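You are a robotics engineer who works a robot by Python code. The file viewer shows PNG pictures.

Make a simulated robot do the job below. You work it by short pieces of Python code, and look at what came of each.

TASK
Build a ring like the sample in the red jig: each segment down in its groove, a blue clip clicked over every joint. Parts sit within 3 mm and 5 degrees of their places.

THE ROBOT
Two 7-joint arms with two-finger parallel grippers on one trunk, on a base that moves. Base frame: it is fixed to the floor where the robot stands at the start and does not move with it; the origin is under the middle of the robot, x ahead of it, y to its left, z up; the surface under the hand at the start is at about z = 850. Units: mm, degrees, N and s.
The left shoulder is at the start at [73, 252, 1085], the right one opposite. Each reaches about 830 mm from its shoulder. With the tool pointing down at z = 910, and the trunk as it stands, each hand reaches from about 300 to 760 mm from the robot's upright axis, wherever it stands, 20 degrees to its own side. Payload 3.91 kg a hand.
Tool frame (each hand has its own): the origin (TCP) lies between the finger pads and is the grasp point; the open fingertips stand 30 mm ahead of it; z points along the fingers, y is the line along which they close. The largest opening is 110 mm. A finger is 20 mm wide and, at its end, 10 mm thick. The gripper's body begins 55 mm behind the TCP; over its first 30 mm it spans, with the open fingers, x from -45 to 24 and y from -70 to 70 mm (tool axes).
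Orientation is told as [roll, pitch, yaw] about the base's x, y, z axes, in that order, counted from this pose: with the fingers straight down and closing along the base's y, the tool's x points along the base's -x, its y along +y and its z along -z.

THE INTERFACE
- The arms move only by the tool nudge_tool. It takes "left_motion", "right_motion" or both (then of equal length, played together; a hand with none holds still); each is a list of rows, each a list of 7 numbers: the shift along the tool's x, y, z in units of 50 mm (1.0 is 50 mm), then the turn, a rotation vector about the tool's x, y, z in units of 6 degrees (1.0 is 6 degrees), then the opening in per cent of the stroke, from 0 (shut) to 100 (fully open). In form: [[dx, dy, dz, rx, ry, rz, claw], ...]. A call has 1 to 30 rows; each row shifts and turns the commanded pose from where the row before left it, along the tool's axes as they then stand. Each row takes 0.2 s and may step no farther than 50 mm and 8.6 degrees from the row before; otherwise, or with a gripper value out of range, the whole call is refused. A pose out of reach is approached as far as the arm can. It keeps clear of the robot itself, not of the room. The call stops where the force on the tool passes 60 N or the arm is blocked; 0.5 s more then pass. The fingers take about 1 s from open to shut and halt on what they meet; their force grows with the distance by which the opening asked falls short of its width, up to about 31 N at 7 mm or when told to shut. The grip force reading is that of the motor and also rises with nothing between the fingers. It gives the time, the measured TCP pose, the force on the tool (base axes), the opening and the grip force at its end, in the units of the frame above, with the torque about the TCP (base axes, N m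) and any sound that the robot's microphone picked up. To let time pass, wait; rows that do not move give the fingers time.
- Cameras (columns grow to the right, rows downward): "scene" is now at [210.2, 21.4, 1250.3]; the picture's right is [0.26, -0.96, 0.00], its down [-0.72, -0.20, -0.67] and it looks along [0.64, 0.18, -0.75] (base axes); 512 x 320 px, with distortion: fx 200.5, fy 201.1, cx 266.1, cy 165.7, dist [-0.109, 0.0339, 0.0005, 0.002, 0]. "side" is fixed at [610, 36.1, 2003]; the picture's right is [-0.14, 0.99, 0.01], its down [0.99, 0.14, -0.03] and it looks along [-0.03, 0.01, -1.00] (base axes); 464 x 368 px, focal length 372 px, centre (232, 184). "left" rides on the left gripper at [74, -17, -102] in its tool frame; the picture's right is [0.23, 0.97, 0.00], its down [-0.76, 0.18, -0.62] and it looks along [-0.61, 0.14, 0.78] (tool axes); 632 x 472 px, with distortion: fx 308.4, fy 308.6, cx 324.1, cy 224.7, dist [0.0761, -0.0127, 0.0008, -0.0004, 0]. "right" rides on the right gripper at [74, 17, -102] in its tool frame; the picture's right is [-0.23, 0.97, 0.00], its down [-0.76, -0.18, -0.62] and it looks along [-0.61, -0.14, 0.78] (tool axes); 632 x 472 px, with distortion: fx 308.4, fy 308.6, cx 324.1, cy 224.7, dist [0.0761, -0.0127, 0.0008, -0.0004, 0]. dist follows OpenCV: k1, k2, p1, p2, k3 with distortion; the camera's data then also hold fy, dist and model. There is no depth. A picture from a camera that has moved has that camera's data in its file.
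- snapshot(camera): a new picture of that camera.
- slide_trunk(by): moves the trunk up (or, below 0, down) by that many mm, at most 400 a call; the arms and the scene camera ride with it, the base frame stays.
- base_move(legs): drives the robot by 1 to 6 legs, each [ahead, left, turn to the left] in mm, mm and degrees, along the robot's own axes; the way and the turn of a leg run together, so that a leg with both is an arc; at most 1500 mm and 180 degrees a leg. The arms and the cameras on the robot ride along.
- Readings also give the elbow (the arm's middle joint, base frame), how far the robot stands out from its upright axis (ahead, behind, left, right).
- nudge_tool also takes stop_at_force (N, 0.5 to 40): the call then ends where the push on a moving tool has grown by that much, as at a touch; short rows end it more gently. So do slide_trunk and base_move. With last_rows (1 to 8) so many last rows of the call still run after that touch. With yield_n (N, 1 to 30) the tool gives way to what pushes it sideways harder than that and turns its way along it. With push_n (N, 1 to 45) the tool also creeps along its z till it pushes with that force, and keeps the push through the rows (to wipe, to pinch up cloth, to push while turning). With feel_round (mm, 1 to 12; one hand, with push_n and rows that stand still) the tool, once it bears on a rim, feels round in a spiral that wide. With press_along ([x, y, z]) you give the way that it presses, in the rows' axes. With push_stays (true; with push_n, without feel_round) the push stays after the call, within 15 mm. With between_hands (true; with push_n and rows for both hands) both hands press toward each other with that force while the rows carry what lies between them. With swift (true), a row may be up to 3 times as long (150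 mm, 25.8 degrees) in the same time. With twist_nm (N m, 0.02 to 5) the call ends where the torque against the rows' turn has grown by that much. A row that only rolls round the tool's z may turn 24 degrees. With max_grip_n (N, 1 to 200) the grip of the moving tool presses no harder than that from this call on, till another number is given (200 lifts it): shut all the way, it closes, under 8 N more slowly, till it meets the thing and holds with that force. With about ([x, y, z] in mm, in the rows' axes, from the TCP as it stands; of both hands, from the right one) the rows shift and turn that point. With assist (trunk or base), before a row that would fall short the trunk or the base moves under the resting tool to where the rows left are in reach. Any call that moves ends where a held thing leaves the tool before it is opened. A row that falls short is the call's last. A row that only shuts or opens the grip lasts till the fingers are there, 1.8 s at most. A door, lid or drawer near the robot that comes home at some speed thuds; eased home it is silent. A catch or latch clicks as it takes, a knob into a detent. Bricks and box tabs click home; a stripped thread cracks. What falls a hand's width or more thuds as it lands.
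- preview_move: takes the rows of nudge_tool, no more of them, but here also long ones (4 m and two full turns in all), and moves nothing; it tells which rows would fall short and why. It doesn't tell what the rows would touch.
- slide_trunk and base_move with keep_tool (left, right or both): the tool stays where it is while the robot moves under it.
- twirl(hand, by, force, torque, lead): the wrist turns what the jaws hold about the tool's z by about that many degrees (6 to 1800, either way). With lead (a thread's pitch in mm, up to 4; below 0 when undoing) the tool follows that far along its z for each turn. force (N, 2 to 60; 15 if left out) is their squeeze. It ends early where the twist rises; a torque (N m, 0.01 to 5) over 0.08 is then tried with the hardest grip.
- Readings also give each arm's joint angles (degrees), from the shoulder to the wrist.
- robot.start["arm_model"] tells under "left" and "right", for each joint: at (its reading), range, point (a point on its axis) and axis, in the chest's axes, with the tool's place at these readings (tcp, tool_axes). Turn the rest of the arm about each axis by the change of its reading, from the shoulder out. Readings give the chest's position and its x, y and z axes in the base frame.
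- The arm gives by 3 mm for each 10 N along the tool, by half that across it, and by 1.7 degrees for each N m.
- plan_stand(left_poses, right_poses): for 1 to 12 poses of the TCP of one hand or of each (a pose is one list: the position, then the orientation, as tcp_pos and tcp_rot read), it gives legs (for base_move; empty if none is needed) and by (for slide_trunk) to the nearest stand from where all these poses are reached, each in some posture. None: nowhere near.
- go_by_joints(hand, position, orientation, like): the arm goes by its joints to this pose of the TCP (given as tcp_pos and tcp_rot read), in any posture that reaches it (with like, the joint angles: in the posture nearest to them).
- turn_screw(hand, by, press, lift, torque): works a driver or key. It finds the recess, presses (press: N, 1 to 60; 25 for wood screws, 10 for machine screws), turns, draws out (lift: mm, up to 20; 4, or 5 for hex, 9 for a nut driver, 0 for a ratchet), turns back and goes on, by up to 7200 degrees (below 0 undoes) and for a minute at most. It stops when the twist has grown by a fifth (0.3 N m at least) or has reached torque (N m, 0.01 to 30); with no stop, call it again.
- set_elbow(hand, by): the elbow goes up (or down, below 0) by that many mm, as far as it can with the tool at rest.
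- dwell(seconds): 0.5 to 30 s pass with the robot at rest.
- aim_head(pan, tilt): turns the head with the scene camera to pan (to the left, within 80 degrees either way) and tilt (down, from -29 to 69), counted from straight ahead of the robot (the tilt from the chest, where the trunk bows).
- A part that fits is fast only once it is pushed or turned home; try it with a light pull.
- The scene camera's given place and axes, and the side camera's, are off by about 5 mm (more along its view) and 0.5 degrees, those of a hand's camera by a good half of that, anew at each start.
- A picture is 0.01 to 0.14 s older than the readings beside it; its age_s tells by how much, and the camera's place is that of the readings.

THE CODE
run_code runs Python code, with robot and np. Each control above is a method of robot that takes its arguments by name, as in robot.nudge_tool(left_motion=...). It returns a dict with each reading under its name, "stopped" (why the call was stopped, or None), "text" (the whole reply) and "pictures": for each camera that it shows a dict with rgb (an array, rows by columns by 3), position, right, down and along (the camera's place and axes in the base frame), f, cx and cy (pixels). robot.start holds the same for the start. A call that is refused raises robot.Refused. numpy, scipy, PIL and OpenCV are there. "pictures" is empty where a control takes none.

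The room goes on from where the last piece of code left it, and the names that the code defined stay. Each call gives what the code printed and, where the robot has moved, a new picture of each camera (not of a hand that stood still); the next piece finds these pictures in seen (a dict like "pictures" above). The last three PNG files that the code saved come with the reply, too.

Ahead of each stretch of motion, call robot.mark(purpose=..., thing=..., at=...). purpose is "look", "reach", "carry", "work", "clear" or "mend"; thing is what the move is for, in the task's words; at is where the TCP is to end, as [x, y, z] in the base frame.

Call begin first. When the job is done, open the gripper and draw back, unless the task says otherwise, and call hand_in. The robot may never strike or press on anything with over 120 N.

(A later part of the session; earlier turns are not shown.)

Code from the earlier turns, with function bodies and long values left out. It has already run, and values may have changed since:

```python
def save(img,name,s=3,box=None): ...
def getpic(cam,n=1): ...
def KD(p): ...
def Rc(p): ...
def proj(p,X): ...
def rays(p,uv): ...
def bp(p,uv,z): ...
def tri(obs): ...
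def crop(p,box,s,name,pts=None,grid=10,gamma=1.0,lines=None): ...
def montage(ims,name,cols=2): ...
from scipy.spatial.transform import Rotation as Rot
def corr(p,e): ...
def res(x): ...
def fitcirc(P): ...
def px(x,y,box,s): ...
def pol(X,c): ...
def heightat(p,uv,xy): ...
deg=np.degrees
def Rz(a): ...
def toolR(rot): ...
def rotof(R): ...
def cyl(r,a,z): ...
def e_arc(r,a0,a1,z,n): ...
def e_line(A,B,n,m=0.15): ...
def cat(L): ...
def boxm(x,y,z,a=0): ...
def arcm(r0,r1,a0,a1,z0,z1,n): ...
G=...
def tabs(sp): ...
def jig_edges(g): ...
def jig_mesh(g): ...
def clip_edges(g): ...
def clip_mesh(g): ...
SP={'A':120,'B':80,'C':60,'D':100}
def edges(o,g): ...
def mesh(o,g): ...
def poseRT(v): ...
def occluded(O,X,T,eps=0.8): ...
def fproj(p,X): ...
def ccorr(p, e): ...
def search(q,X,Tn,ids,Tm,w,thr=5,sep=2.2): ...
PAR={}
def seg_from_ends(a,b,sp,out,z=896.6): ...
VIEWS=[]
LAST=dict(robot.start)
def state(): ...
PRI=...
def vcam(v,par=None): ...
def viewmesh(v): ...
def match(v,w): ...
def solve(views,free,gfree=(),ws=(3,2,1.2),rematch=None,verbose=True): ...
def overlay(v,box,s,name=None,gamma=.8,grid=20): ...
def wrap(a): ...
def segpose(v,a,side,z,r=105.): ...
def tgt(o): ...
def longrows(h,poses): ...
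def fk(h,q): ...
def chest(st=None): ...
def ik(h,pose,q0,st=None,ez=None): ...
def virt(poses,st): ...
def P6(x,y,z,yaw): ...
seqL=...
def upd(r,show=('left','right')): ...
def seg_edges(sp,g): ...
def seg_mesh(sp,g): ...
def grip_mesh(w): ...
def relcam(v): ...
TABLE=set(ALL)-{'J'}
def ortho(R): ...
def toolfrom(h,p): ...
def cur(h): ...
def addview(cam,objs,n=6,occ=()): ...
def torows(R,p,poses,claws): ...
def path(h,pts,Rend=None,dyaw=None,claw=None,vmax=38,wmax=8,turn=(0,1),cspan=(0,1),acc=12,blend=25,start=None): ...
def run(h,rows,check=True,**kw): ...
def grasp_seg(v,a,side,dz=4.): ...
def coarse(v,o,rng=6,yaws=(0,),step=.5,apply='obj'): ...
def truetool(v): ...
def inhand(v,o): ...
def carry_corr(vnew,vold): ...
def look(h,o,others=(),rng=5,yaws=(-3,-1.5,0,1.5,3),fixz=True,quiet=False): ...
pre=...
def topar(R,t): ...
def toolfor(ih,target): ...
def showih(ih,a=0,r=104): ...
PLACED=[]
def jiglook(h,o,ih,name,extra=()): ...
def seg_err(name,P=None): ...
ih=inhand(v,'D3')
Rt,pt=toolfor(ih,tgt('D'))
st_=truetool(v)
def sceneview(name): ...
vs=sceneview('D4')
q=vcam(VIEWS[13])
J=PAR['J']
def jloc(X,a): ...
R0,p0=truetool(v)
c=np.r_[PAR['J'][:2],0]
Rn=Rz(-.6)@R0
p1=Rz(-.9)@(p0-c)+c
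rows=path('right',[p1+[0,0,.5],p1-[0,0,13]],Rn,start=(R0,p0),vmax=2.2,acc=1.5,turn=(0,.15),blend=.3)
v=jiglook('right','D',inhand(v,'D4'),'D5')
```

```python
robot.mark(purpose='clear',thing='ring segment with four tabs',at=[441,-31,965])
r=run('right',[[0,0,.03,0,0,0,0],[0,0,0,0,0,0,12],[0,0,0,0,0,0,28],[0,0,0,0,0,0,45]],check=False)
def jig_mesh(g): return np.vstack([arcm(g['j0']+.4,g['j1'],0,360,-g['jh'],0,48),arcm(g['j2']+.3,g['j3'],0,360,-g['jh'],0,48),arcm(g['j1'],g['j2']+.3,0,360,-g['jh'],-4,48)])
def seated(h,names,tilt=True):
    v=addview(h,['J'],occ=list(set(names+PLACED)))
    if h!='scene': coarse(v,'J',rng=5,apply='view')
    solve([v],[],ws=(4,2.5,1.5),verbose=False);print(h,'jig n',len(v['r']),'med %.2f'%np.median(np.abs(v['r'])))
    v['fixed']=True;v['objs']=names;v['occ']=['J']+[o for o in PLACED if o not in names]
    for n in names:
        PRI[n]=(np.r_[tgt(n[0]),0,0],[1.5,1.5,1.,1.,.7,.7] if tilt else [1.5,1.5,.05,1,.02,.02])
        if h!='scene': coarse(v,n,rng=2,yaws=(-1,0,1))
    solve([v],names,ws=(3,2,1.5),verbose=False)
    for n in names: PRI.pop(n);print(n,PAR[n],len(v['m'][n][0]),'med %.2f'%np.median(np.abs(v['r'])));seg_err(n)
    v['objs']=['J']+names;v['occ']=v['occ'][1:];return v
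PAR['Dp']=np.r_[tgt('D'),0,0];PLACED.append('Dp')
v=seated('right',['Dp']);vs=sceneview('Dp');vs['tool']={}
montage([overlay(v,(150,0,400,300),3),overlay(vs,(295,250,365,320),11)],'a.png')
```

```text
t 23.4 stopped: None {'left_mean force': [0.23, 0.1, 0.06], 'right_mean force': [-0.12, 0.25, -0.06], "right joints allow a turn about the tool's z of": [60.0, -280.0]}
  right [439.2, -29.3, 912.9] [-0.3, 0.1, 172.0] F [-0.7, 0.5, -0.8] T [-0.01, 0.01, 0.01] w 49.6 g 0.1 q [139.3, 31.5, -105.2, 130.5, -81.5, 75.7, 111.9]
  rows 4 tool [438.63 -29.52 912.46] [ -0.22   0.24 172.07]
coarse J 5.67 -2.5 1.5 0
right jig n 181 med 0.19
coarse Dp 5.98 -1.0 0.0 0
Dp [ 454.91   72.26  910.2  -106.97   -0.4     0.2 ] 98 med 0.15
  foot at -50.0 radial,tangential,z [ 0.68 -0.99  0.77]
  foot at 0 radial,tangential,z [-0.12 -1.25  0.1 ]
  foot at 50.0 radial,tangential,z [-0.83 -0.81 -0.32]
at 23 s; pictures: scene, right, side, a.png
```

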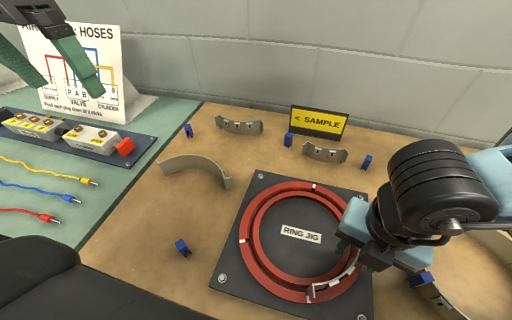

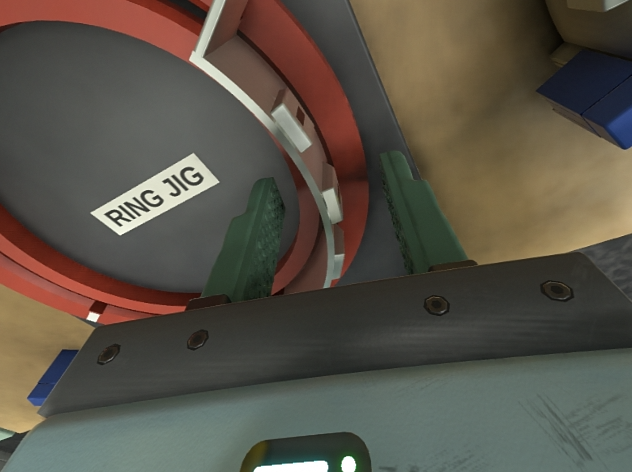

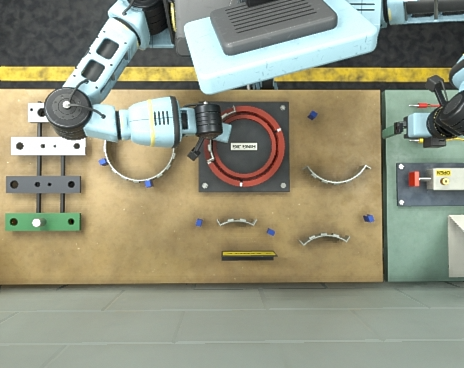

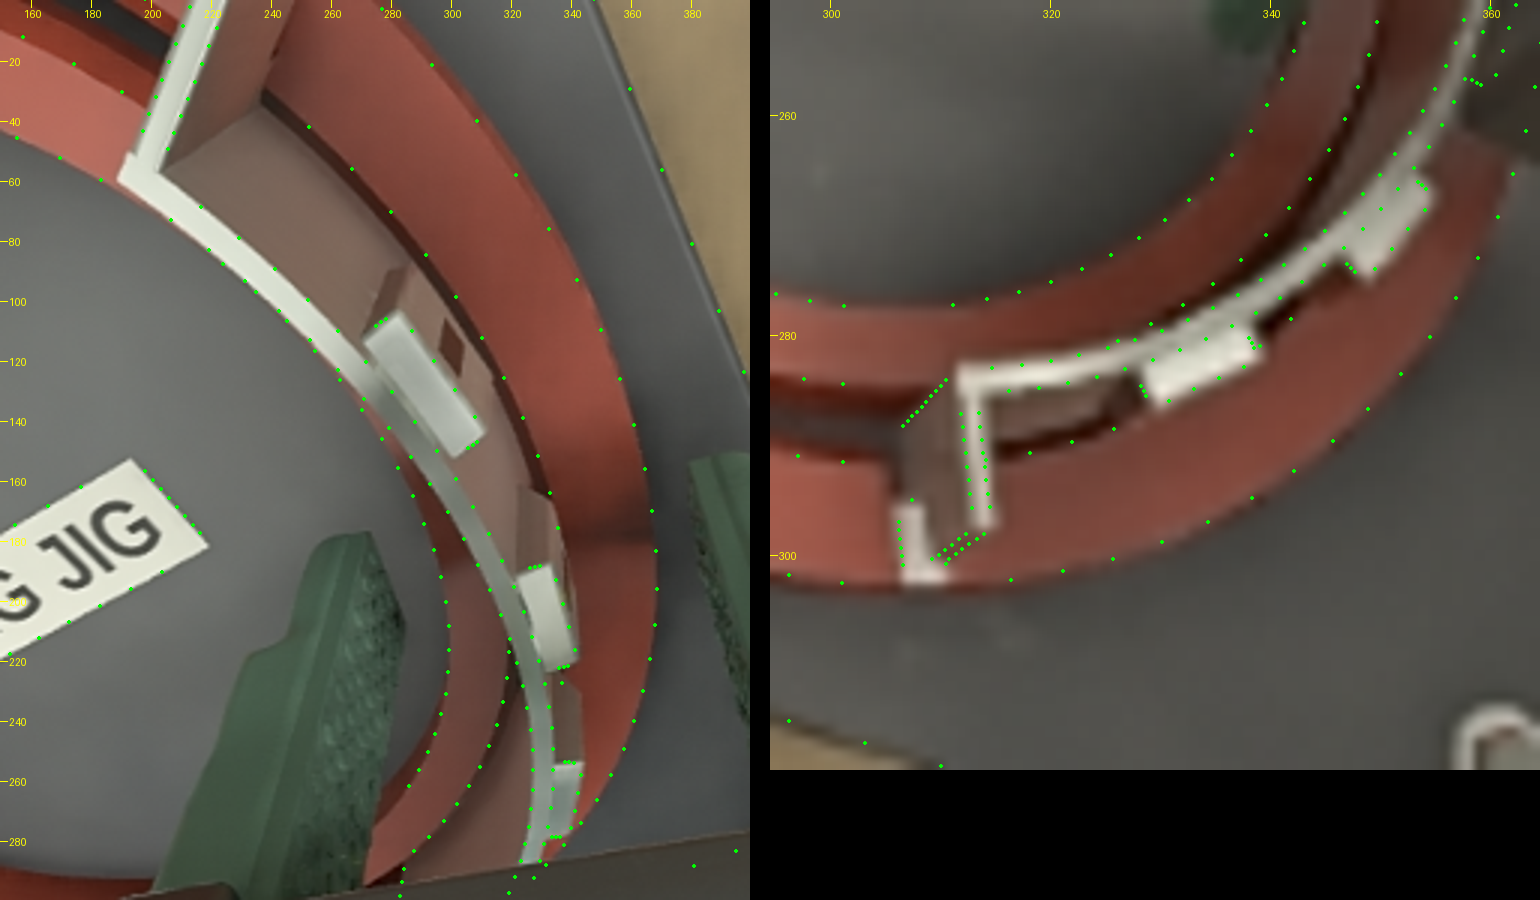

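```python
TABLE.discard('D')
Rg,pg=grasp_seg(PAR['C'],-10,-1);print(pg,rotof(Rg));p0=cur('right')[1]
robot.mark(purpose='reach',thing='ring segment with two tabs',at=pg.round(1).tolist())
r=run('right',path('right',[np.r_[p0[:2],978],np.r_[pg[:2],975],pg+[0,0,44]],Rg,claw=55,turn=(.12,.92),blend=30))
PAR['C1']=PAR['C'].copy();v=look('right','C1',rng=7)
Rg,pg=grasp_seg(PAR['C1'],-10,-1);print(pg,rotof(Rg))
```

```text
[678.09  98.23 902.28] [ 0.    0.   88.07]
t 27.2 stopped: None {"right joints allow a turn about the tool's z of": [20.0, -320.0]}
  right [681.5, 93.9, 947.2] [0.1, -0.3, 87.9] F [-0.2, 0.7, 0.5] T [-0.01, 0.01, 0.02] w 61.6 g 0.1 q [134.9, 1.1, -108.4, 54.6, -67.7, 83.7, 150.0]
  rows 16 tool [681.05  95.41 947.36] [ 0.07 -0.37 87.94]
coarse C1 5.81 -1.6000000000000032 3.7999999999999936 0
look 20 C1 [ 780.56   98.76  897.95 -171.86] n 121 med 0.15
[676.68 102.13 901.95] [ 0.    0.   88.14]
at 27 s; pictures: scene, right, side
```

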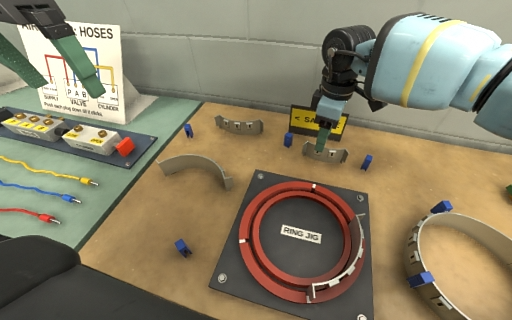

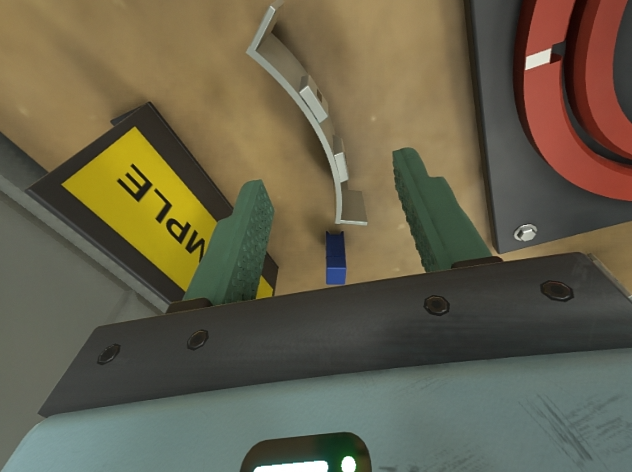

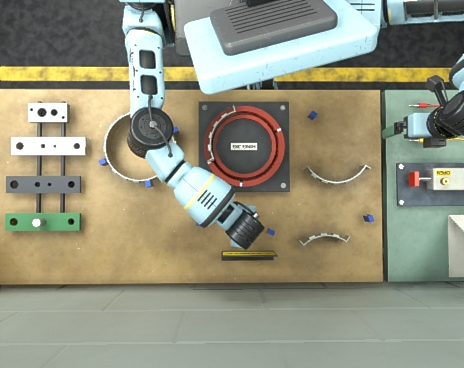

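```python
CLOSE=[[0,0,0,0,0,0,c] for c in(38,24,15,9,0,0)]
def down_and_grip(h,o,a,side):
    global pre,v,r
    Rg,pg=grasp_seg(PAR[o],a,side)
    r=run(h,path(h,[pg+[0,0,25],pg],Rg,vmax=10,acc=6,turn=(0,.6)),stop_at_force=8)
    v=look(h,o);Rg,pg=grasp_seg(PAR[o],a,side);Rn,pn=truetool(v);err=Rg.T@(pg-pn);print('err',err,rotof(Rn),rotof(Rg))
    pre=inhand(v,o)
    if v['med']<.3 and np.abs(err).max()<2.5 and not r['stopped']:
        r=run(h,CLOSE,check=False);n=o[0]+'2';PAR[n]=np.r_[PAR[o],0,0]
        v=look(h,n,rng=3);ih=inhand(v,n);print(showih(pre,a),showih(ih,a));return ih
IH=down_and_grip('right','C1',-10,-1)
```

```text
t 29.7 stopped: None {"right joints allow a turn about the tool's z of": [20.0, -320.0]}
  right [676.5, 103.2, 900.3] [-0.2, 0.0, 88.0] F [-0.1, 0.0, -0.4] T [-0.02, 0.0, 0.02] w 61.6 g 0.2 q [131.2, 0.2, -110.2, 56.0, -70.0, 79.6, 152.1]
  rows 7 tool [675.34 102.08 899.93] [-0.28  0.04 88.03]
coarse C1 4.7 0.3999999999999968 -1.4000000000000021 0
look 21 C1 [ 781.07   97.43  897.19 -171.83] n 118 med 0.11
err [ 1.28 -1.88 -1.26] [-0.28  0.04 88.03] [ 0.    0.   88.17]
t 32.1 stopped: None {'left_mean force': [0.08, -0.14, 0.01], 'right_mean force': [0.18, 0.0, 0.11], "right joints allow a turn about the tool's z of": [20.0, -320.0]}
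  right [676.0, 103.3, 900.2] [0.2, 0.2, 88.1] F [0.8, 0.7, -0.9] T [0.0, -0.03, 0.02] w 8.4 g 30.8 q [131.2, -0.1, -110.1, 55.3, -69.7, 80.1, 151.7]
  rows 6 tool [674.94 102.4  901.41] [ 0.25  0.25 87.9 ]
coarse C2 5.05 -1.1999999999999997 4.440892098500626e-16 1.5
look 22 C2 [ 778.9    99.17  898.   -170.61    0.09   -0.14] n 77 med 0.07
(array([ 1.27, -1.82,  2.75]), array([100.14,  -0.09,  -0.27])) (array([ 2.12, -0.05,  3.19]), array([101.49,  -0.1 ,   0.15]))
at 32 s; pictures: scene, right, side
```

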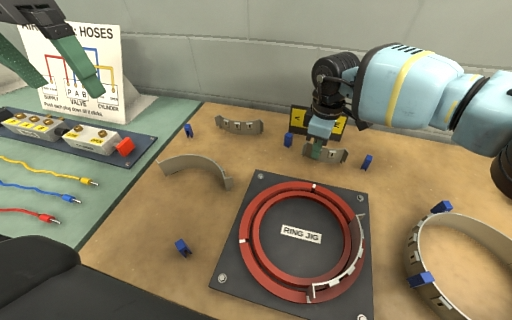

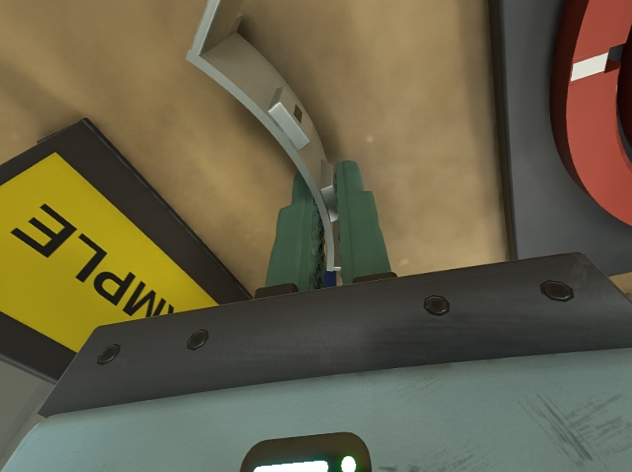

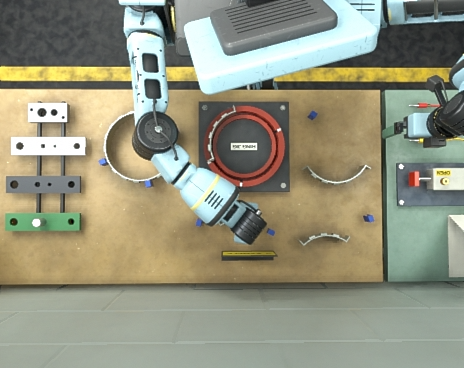

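```python
TABLE.discard('C')
def offs(o,out=0,tang=0,dz=0):
    t=tgt(o);t[:3]+=Rz(t[3])@[out,0,dz];t[3]+=deg(tang/102);return t
def level(R): return toolR([0,0,rotof(R)[2]])
Rt,pt=toolfor(IH,offs('C',0,9,21));print(pt,rotof(Rt));p0=cur('right')[1]
robot.mark(purpose='carry',thing='ring segment with two tabs',at=toolfor(IH,tgt('C'))[1].round(1).tolist())
rows=path('right',[np.r_[p0[:2],980],np.r_[pt[:2],980],pt],level(Rt),turn=(.12,.85),blend=35,wmax=8.4,acc=9)
r=run('right',rows)
v=jiglook('right','C',IH,'C3');seg_err('C3');print(showih(inhand(v,'C3'),-10))
v['objs']+=['Dp'];overlay(v,(100,0,460,320),4,'a.png')
```

```text
[542.83  15.57 933.93] [   0.12    0.13 -123.26]
t 37.3 stopped: None {"right joints allow a turn about the tool's z of": [160.0, -200.0]}
  right [541.8, 15.8, 933.0] [0.3, 0.1, -123.3] F [-0.6, 0.7, -2.1] T [-0.05, 0.02, 0.0] w 8.4 g 31.1 q [133.2, 24.9, -98.2, 105.5, -80.2, 84.2, 30.7]
  rows 24 tool [542.17  15.34 932.45] [   0.18    0.23 -123.28]
coarse J 5.92 -2.0 -0.5 0
jig n 185 med 0.14 view corr [ 1.74  0.54 -0.02] [-0.1  -0.04 -0.07]
by earlier in-hand [456.74  72.46 929.03 -21.86   0.01  -0.15]
now [456.75  72.52 928.74 -21.89  -0.04  -0.21] n 81 med 0.07
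  foot at -30.0 radial,tangential,z [ 0.12 10.08 19.35]
  foot at 0 radial,tangential,z [ 0.71  9.66 19.36]
  foot at 30.0 radial,tangential,z [ 1.    9.   19.28]
(array([ 2.13, -0.07,  3.36]), array([101.46,  -0.16,   0.09]))
at 37 s; pictures: scene, right, side, a.png
```

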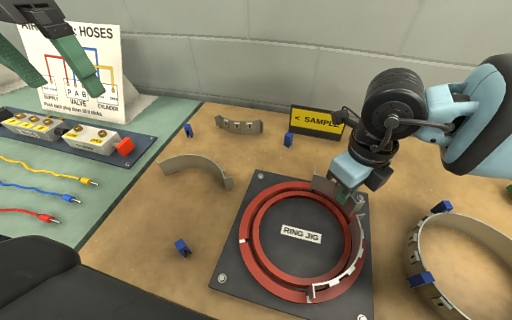

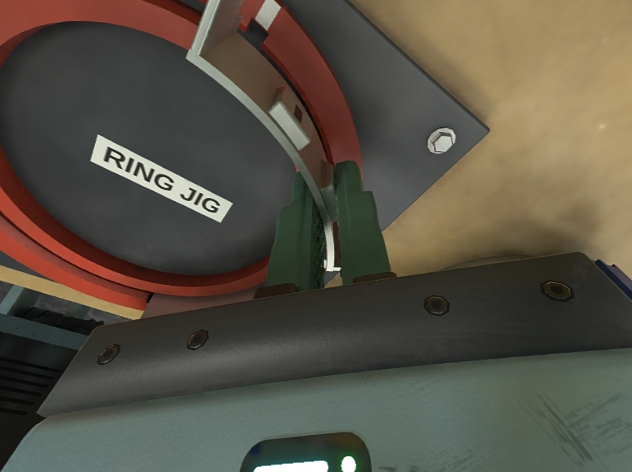

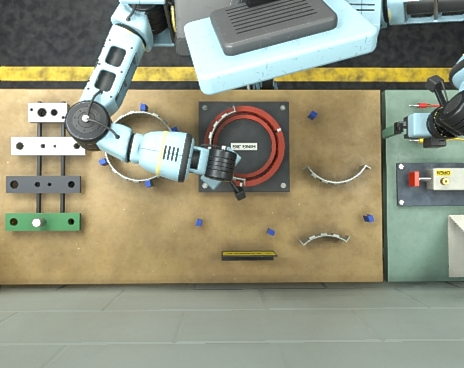

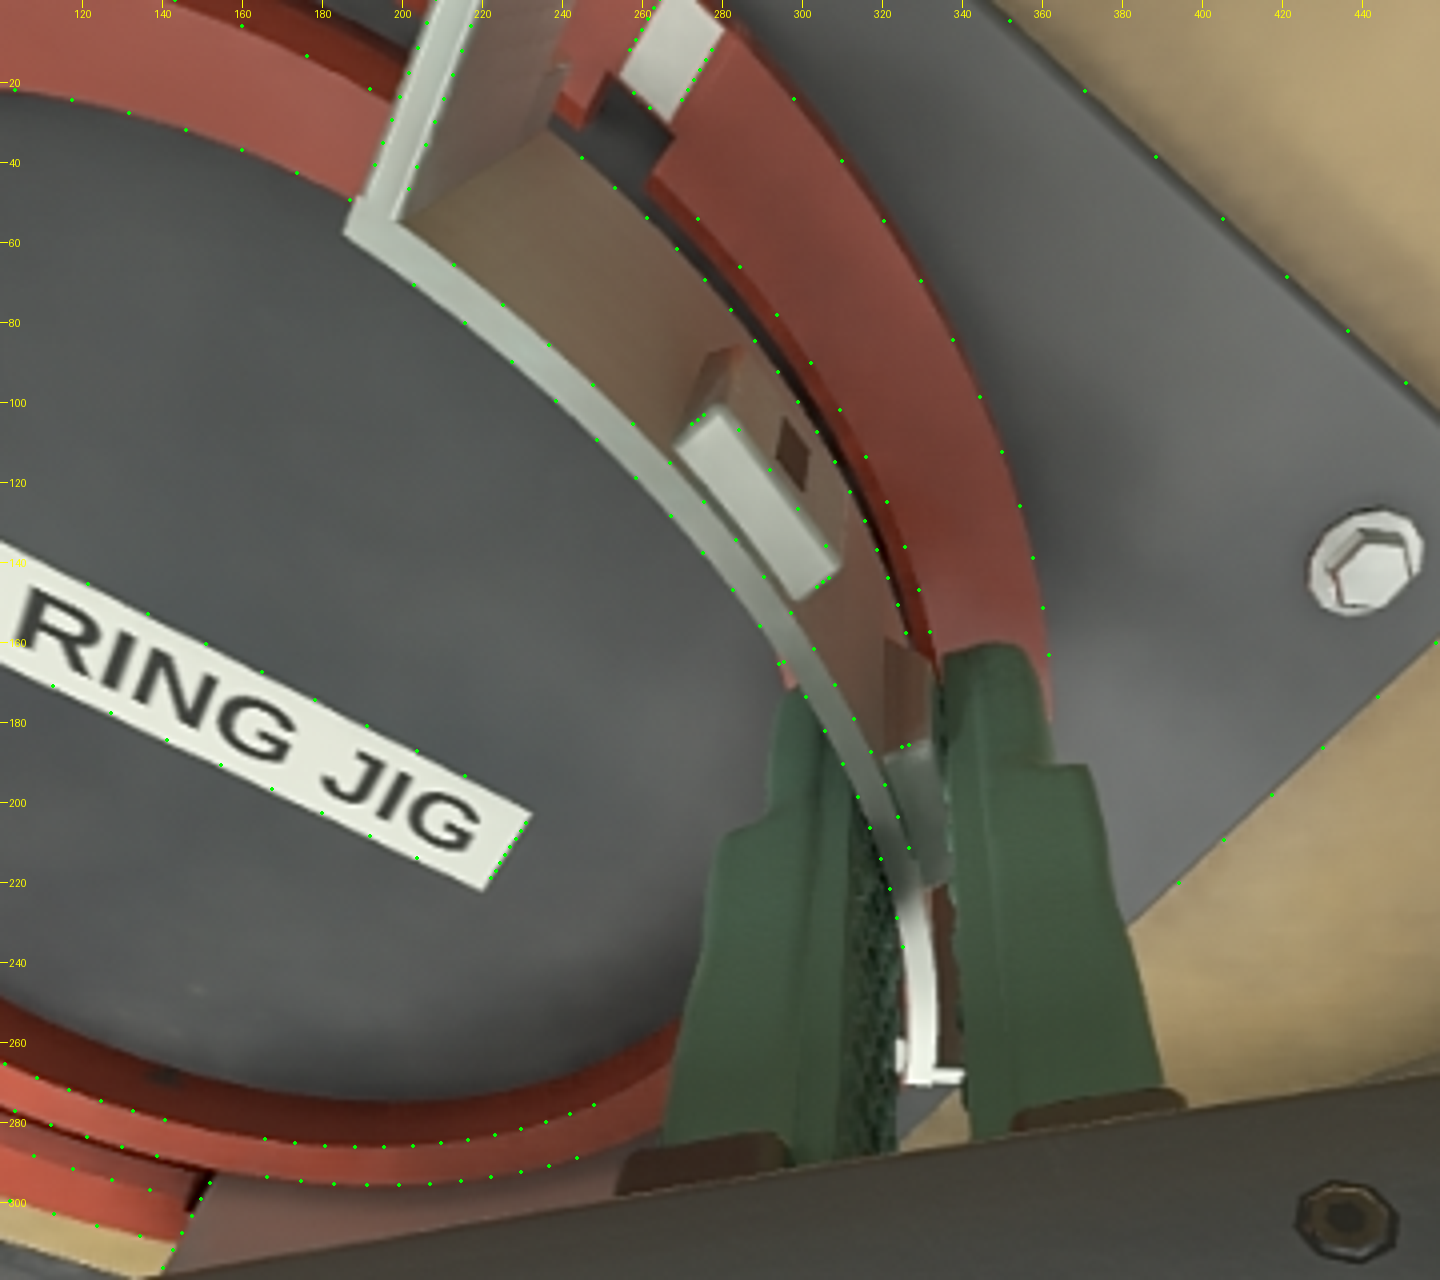

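```python
def feet(name,target=None):
    o=name[0];Ro,to=poseRT(PAR[name]);Rt,tt=poseRT(tgt(o) if target is None else target)
    return np.array([Rz(a).T@Rt.T@(Ro@cyl(102,a,-G['H'])+to-Rt@cyl(102,a,-G['H'])-tt) for a in(-SP[o]/2,0,SP[o]/2)])
def align_and_lower(h,o,name,out=0,tang=0,tol=.75,dzs=(15.5,14.3)):
    global v,r
    for dz in dzs:
        ih=inhand(v,name);Rt,pt=toolfor(ih,offs(o,out,tang,dz))
        r=run(h,path(h,[pt],Rt,start=truetool(v),vmax=4,acc=3),stop_at_force=10)
        v=jiglook(h,o,ih,name);seg_err(name);f=feet(name,offs(o,out,tang,0))
        if r['stopped']: return False
        if np.abs(f[[0,2],1]).max()<tol and np.abs(f[:,0]).max()<1.3: break
    else: return False
    return lower(h,o,name)
def lower(h,o,name,F=7):
    global v,r
    R0,p0=truetool(v);ih=inhand(v,name)
    r=run(h,path(h,[p0-[0,0,feet(name)[:,2].mean()+3]],R0,start=(R0,p0),vmax=3,acc=3),stop_at_force=F)
    v=jiglook(h,o,ih,name);seg_err(name);return True
print(align_and_lower('right','C','C3',tang=-.1))
```

```text
t 38.7 stopped: None {"right joints allow a turn about the tool's z of": [160.0, -210.0]}
  right [535.7, 8.2, 928.1] [0.0, 0.1, -128.2] F [-0.7, 0.4, -2.0] T [-0.06, 0.02, 0.03] w 8.4 g 31.7 q [133.5, 26.2, -99.4, 107.7, -80.1, 83.0, 36.2]
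  rows 5 tool [535.69   7.67 929.35] [  -0.09    0.06 -128.24]
coarse J 5.2 -4.0 0.0 0
jig n 174 med 0.12 view corr [ 2.16  0.03 -1.12] [-0.06 -0.06 -0.15]
by earlier in-hand [455.96  71.92 924.97 -26.92  -0.11   0.08]
now [455.9   71.87 924.79 -26.89  -0.12   0.05] n 83 med 0.08
  foot at -30.0 radial,tangential,z [ 0.42 -0.07 15.06]
  foot at 0 radial,tangential,z [ 0.39 -0.29 14.95]
  foot at 30.0 radial,tangential,z [ 0.25 -0.46 14.85]
t 40.4 stopped: None {"right joints allow a turn about the tool's z of": [160.0, -200.0]}
  right [535.8, 10.2, 912.2] [-0.3, 0.1, -128.0] F [-3.7, 0.7, 1.6] T [0.06, 0.11, 0.05] w 8.4 g 31.3 q [131.9, 26.2, -100.3, 107.7, -81.8, 81.8, 36.0]
  rows 7 tool [537.08   6.97 912.87] [  -0.31    0.17 -128.03]
coarse J 5.76 -1.5 -0.5 0
jig n 154 med 0.19 view corr [ 1.    0.63 -0.1 ] [-0.1  -0.02 -0.18]
by earlier in-hand [455.82  71.5  909.83 -26.71  -0.01   0.27]
now [455.75  71.43 909.89 -26.65  -0.15   0.32] n 60 med 0.10
  foot at -30.0 radial,tangential,z [ 0.53 -0.15 -0.21]
  foot at 0 radial,tangential,z [ 0.22 -0.35 -0.42]
  foot at 30.0 radial,tangential,z [-0.14 -0.37 -0.47]
True
at 40 s; pictures: scene, right, side
```

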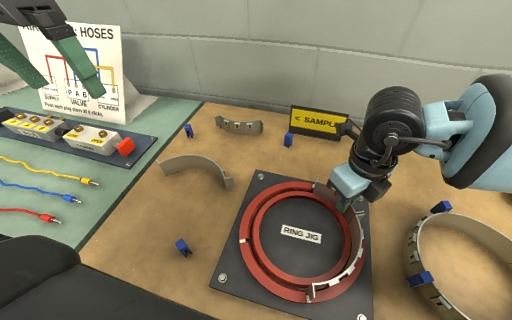

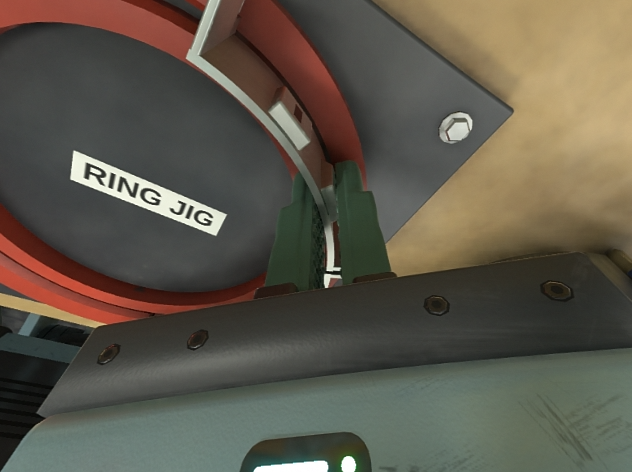

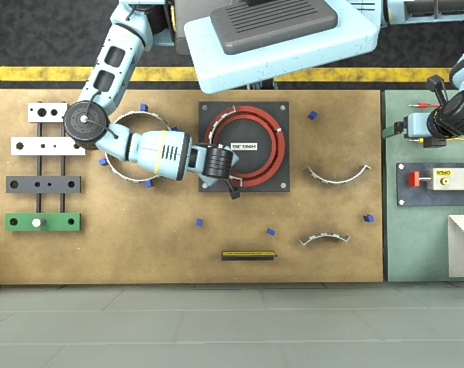

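```python
PAR['Cp']=PAR['C3'].copy();PLACED.append('Cp')
def grasp_clip(P,flip=0,depth=16.): return toolR([0,0,wrap(P[3]+180*flip)]),np.r_[P[:2],P[2]+30-depth]
Rg,pg=grasp_clip(PAR['k4']);p0=cur('right')[1]
robot.mark(purpose='clear',thing='ring segment with two tabs',at=np.r_[p0[:2],970].round(1).tolist())
r=run('right',[[0,0,0,0,0,0,c] for c in(12,26,40)],check=False)
v=seated('right',['Cp'])
robot.mark(purpose='reach',thing='blue clip',at=pg.round(1).tolist())
r=run('right',path('right',[np.r_[p0[:2],975],np.r_[pg[:2],970],pg+[0,0,38]],Rg,claw=45,turn=(.18,.92),blend=25))
PAR['k4a']=PAR['k4'].copy();vk4=look('right','k4a',rng=7,yaws=(-4,0,4))
montage([overlay(vk4,(280,100,370,210),8),crop(vk4['p'],(280,100,370,210),8,None,gamma=.5)],'a.png')
# left arm: posture for the first reach
Rg,pg=grasp_seg(PAR['A'],0,-1);pose=[*(pg+[0,0,75]+Rg[:,0]*25),*rotof(Rg)];print(pose)
q0=np.array(LAST['left_joint angles'])
for ez in(1150,1200,1240):
    q,e,el=ik('left',pose,np.array([140,38,-105,104,105,-80,-44.]),ez=ez);print(q,e,el)
    Rch,pc=chest()
    for t in np.linspace(0,1,7):
        R,tt,Pn=fk('left',q0+(q-q0)*t);print('   ',(Rch@tt+pc).round(0),rotof(ortho(Rch@R)).round(0),(Rch@Pn[3]+pc).round(0))
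```

```text
t 42.1 stopped: None {'left_mean force': [0.27, 0.0, -0.04], 'right_mean force': [0.05, 0.12, -0.12], "right joints allow a turn about the tool's z of": [160.0, -200.0]}
  right [535.9, 10.2, 912.2] [-0.3, 0.1, -128.0] F [-0.2, 0.8, 0.2] T [-0.04, 0.03, 0.02] w 44.2 g 0.0 q [131.9, 26.2, -100.2, 107.8, -81.8, 81.8, 36.1]
  rows 3 tool [537.23   6.88 912.89] [  -0.33    0.16 -128.03]
coarse J 5.47 -1.0 -1.0 0
right jig n 176 med 0.21
coarse Cp 7.93 -0.5 0.0 0
Cp [455.35  71.55 909.45 -26.6   -0.11  -0.03] 102 med 0.11
  foot at -30.0 radial,tangential,z [ 0.45 -0.14 -0.14]
  foot at 0 radial,tangential,z [ 0.12 -0.3  -0.24]
  foot at 30.0 radial,tangential,z [-0.25 -0.26 -0.35]
t 45.1 stopped: None {"right joints allow a turn about the tool's z of": [110.0, -230.0]}
  right [702.5, -30.4, 939.5] [0.0, 0.3, 175.8] F [0.0, -0.5, -0.3] T [-0.01, 0.0, 0.01] w 50.3 g 0.1 q [132.4, 20.9, -102.7, 69.8, -77.1, 85.8, 59.5]
  rows 12 tool [701.63 -31.09 940.56] [  0.03   0.25 175.69]
coarse k4a 4.84 -3.400000000000002 1.399999999999995 0
look 27 k4a [700.4  -29.01 890.28 173.37] n 46 med 0.25
[np.float64(525.5398822060318), np.float64(385.41259881899197), np.float64(977.2791261070878), np.float64(0.0), np.float64(0.0), np.float64(-81.2309827278403)]
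[ 139.35   55.1  -100.55  104.3   101.45  -92.1   -40.77] 1.9493523777534167e-05 [ 273.05  562.13 1150.03]
    [ 403.  456. 1147.] [ 0. -0.  8.] [ 120.  560. 1269.]
    [ 376.  526. 1112.] [-8. -4.  7.] [  68.  588. 1212.]
    [ 377.  548. 1054.] [-15.  -7.  -1.] [  61.  606. 1143.]
    [ 410.  523. 1001.] [-19. -12. -16.] [  95.  614. 1089.]
    [456. 469. 971.] [-17. -16. -36.] [ 158.  610. 1068.]
    [497. 414. 965.] [ -8. -13. -60.] [ 225.  592. 1090.]
    [526. 385. 977.] [ -0.  -0. -81.] [ 273.  562. 1150.]
[ 154.53   51.64 -121.04  104.3   108.95  -82.07  -43.49] 3.315884220816028e-05 [ 266.5   550.02 1199.96]
    [ 403.  456. 1147.] [ 0. -0.  8.] [ 120.  560. 1269.]
    [ 377.  526. 1107.] [-10.  -4.   8.] [  64.  589. 1207.]
    [ 384.  538. 1043.] [-20.  -9.  -1.] [  60.  608. 1135.]
    [425. 498. 991.] [-25. -15. -16.] [ 105.  614. 1083.]
    [472. 433. 966.] [-20. -20. -38.] [ 174.  607. 1076.]
    [505. 383. 962.] [ -9. -15. -63.] [ 238.  585. 1120.]
    [526. 385. 977.] [ -0.   0. -81.] [ 266.  550. 1200.]
[ 164.41   46.51 -135.57  104.29  115.94  -73.88  -46.95] 6.334389078176719e-05 [ 263.49  531.41 1239.92]
    [ 403.  456. 1147.] [ 0. -0.  8.] [ 120.  560. 1269.]
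    [ 378.  524. 1101.] [-13.  -4.   8.] [  62.  591. 1202.]
    [ 393.  526. 1033.] [-25. -10.  -1.] [  64.  609. 1124.]
    [440. 470. 983.] [-30. -18. -18.] [ 119.  614. 1077.]
    [484. 394. 962.] [-23. -23. -41.] [ 195.  602. 1083.]
    [510. 352. 957.] [-11. -17. -66.] [ 253.  574. 1145.]
    [526. 385. 977.] [ -0.   0. -81.] [ 263.  531. 1240.]
at 45 s; pictures: scene, right, side, a.png
```

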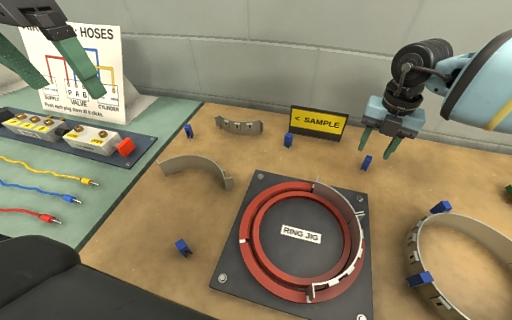

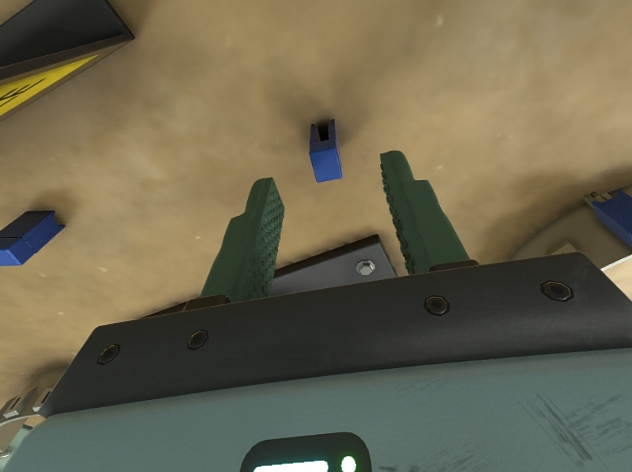

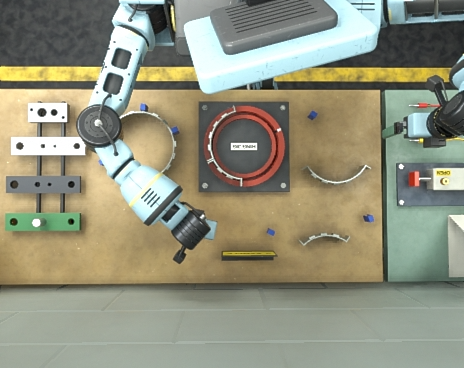

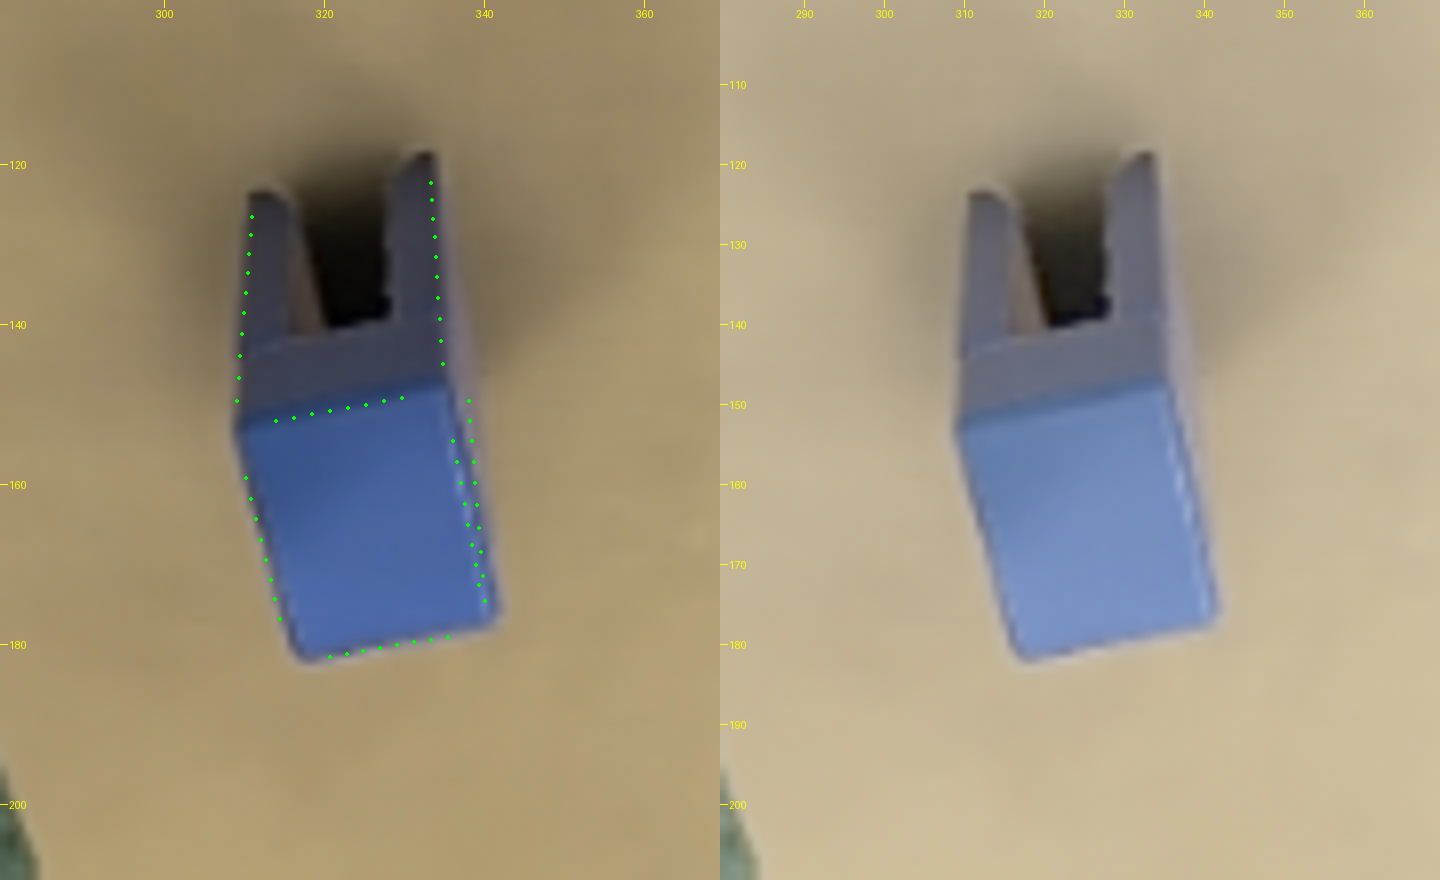

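```python
Rg,pg=grasp_seg(PAR['A'],0,-1);ph=pg+[0,0,92]+Rg[:,0]*35
q,e,el=ik('left',[*ph,*rotof(Rg)],np.array([140,38,-105,104,105,-80,-44.]),ez=1170);print(q,ph)
robot.mark(purpose='reach',thing='ring segment with five tabs',at=pg.round(1).tolist())
r=upd(robot.go_by_joints(hand='left',position=ph.tolist(),orientation=rotof(Rg).tolist(),like=q.tolist()))
PAR['A1']=PAR['A'].copy();v=look('left','A1',rng=7);vA=v
overlay(v,(180,0,420,300),4,'a.png')
def longrows(h,poses):
    R,p=cur(h);yaw=rotof(R)[2];rows=[]
    for q in poses:
        dy=q[5]-yaw;n=max(1,int(np.ceil(abs(dy)/60)));p0=p.copy()
        for i in range(1,n+1):
            R2=toolR([0,0,yaw+dy*i/n]);p2=p0+(np.array(q[:3])-p0)*i/n
            rows.append([*(R.T@(p2-p)/50),*(Rot.from_matrix(R.T@R2).as_rotvec(degrees=True)/6),40]);R,p=R2,p2
        yaw=q[5]
    return np.array(rows).tolist()
print(robot.preview_move(left_motion=longrows('left',seqL[1:11]))['text'])
```

```text
[ 145.98   55.23 -106.52  103.2   104.8   -91.22  -43.14] [524.02 395.3  994.28]
t 50.3 stopped: None {}
  left [524.3, 396.1, 993.6] [-0.1, -0.1, -81.3] F [0.1, 0.7, 0.5] T [-0.04, 0.02, 0.0] w 110.0 g 0.0 q [142.6, 55.9, -101.7, 103.1, 103.5, -93.6, -42.8]
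  right [702.5, -29.5, 940.7] [0.0, 0.3, 175.8] F [0.3, 0.4, -0.1] T [0.0, 0.0, 0.0] w 50.3 g 0.1 q [132.7, 20.8, -102.8, 69.5, -76.8, 85.9, 59.3]
coarse A1 6.88 -1.6000000000000032 1.399999999999995 0
look 28 A1 [425.16 345.84 897.19   8.8 ] n 198 med 0.11
left hand would fall short: row 10, 11 (row 10: joint 4 at its end (1 is at the shoulder); short by 68.0 mm and 29.0 degrees; the last pose is in reach with the trunk moved by 100.0 mm; with assist the robot looks for a place from which the rows are in reach)
at 50 s; pictures: scene, left, side, a.png
```

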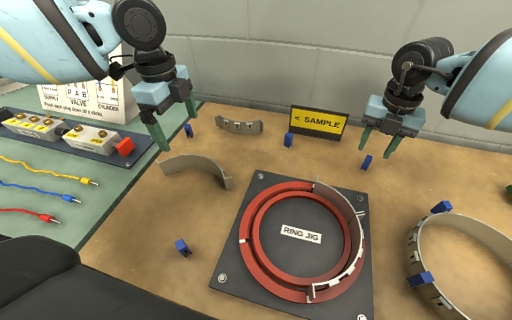

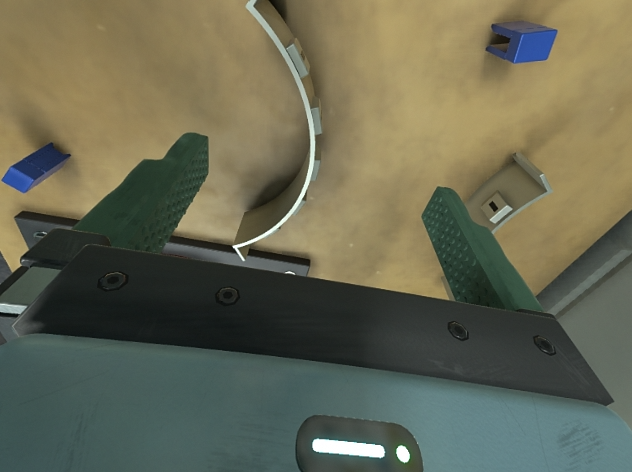

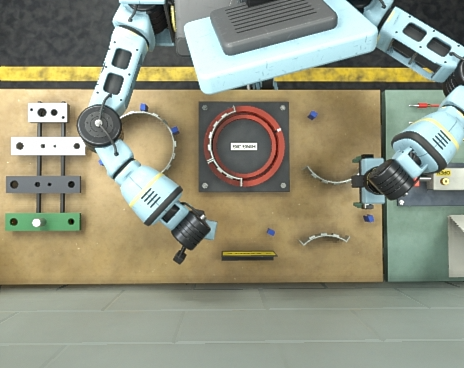

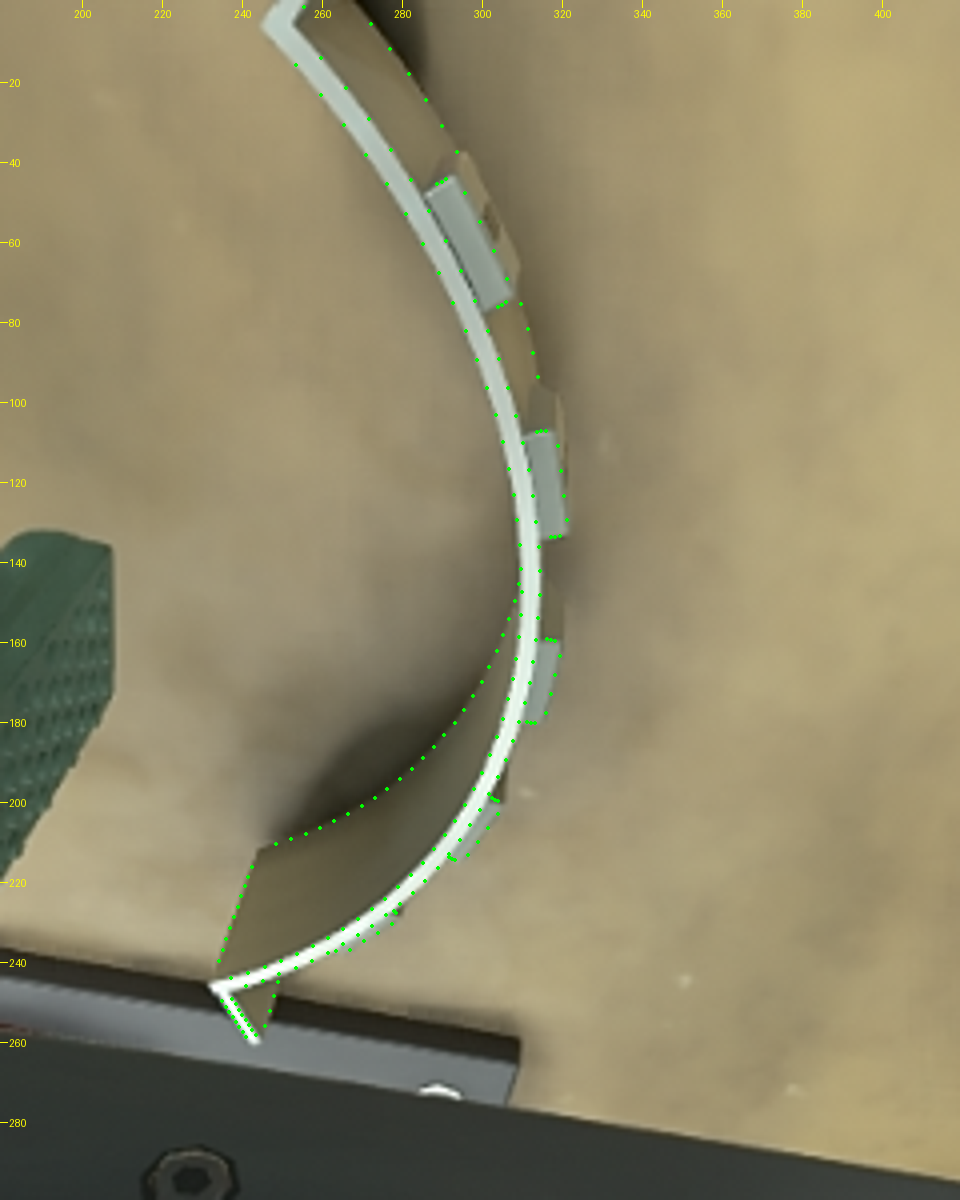

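```python
Rg,pg=grasp_seg(PAR['A1'],0,-1)
r=run('left',path('left',[pg+[0,0,38]+Rg[:,0]*5],Rg,claw=55,vmax=20,acc=10))
v=look('left','A1')
if v['med']<.25: IH=down_and_grip('left','A1',0,-1)
overlay(v,(150,0,420,310),3.5,'a.png')
```

```text
t 51.7 stopped: None {"left joints allow a turn about the tool's z of": [130.0, -210.0]}
  left [527.4, 365.1, 939.3] [0.0, -0.1, -81.3] F [0.7, -0.4, -1.2] T [0.02, 0.0, 0.01] w 60.4 g 0.0 q [136.4, 53.5, -102.6, 106.6, 98.8, -87.3, -37.4]
  rows 6 tool [527.95 366.88 939.43] [  0.13   0.01 -81.28]
coarse A1 6.07 1.599999999999996 -0.20000000000000284 0
look 29 A1 [426.74 346.11 897.98   8.77] n 140 med 0.11
t 53.8 stopped: None {"left joints allow a turn about the tool's z of": [130.0, -210.0]}
  left [527.9, 361.3, 900.8] [0.0, -0.1, -81.3] F [0.5, -0.9, -0.4] T [0.02, 0.02, 0.0] w 60.4 g 0.2 q [132.5, 52.8, -104.8, 107.0, 95.3, -82.8, -36.4]
  rows 6 tool [527.81 361.35 899.84] [  0.19   0.01 -81.39]
coarse A1 4.83 -1.4000000000000021 -0.20000000000000284 0
look 30 A1 [425.31 345.81 897.9    8.65] n 113 med 0.18
err [ 0.06  0.26 -2.06] [  0.19   0.01 -81.39] [  0.     0.   -81.35]
t 56.0 stopped: None {'left_mean force': [-0.03, -0.03, -0.05], 'right_mean force': [-0.11, -0.01, -0.01], "left joints allow a turn about the tool's z of": [130.0, -210.0]}
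  left [527.9, 361.4, 900.7] [0.0, 0.0, -81.5] F [0.3, 0.9, -0.3] T [0.03, -0.03, -0.01] w 8.4 g 30.4 q [132.5, 52.8, -104.8, 107.0, 95.3, -82.8, -36.4]
  rows 6 tool [527.8  361.43 899.75] [  0.21   0.01 -81.43]
coarse A2 3.89 4.440892098500626e-16 4.440892098500626e-16 0
look 31 A2 [425.44 345.54 897.94   8.81   0.5    0.07] n 65 med 0.19
(array([0.06, 0.32, 1.94]), array([90.04, -0.01,  0.19])) (array([-0.01,  0.41,  1.94]), array([90.25,  0.49,  0.28]))
at 56 s; pictures: scene, left, side, a.png
```

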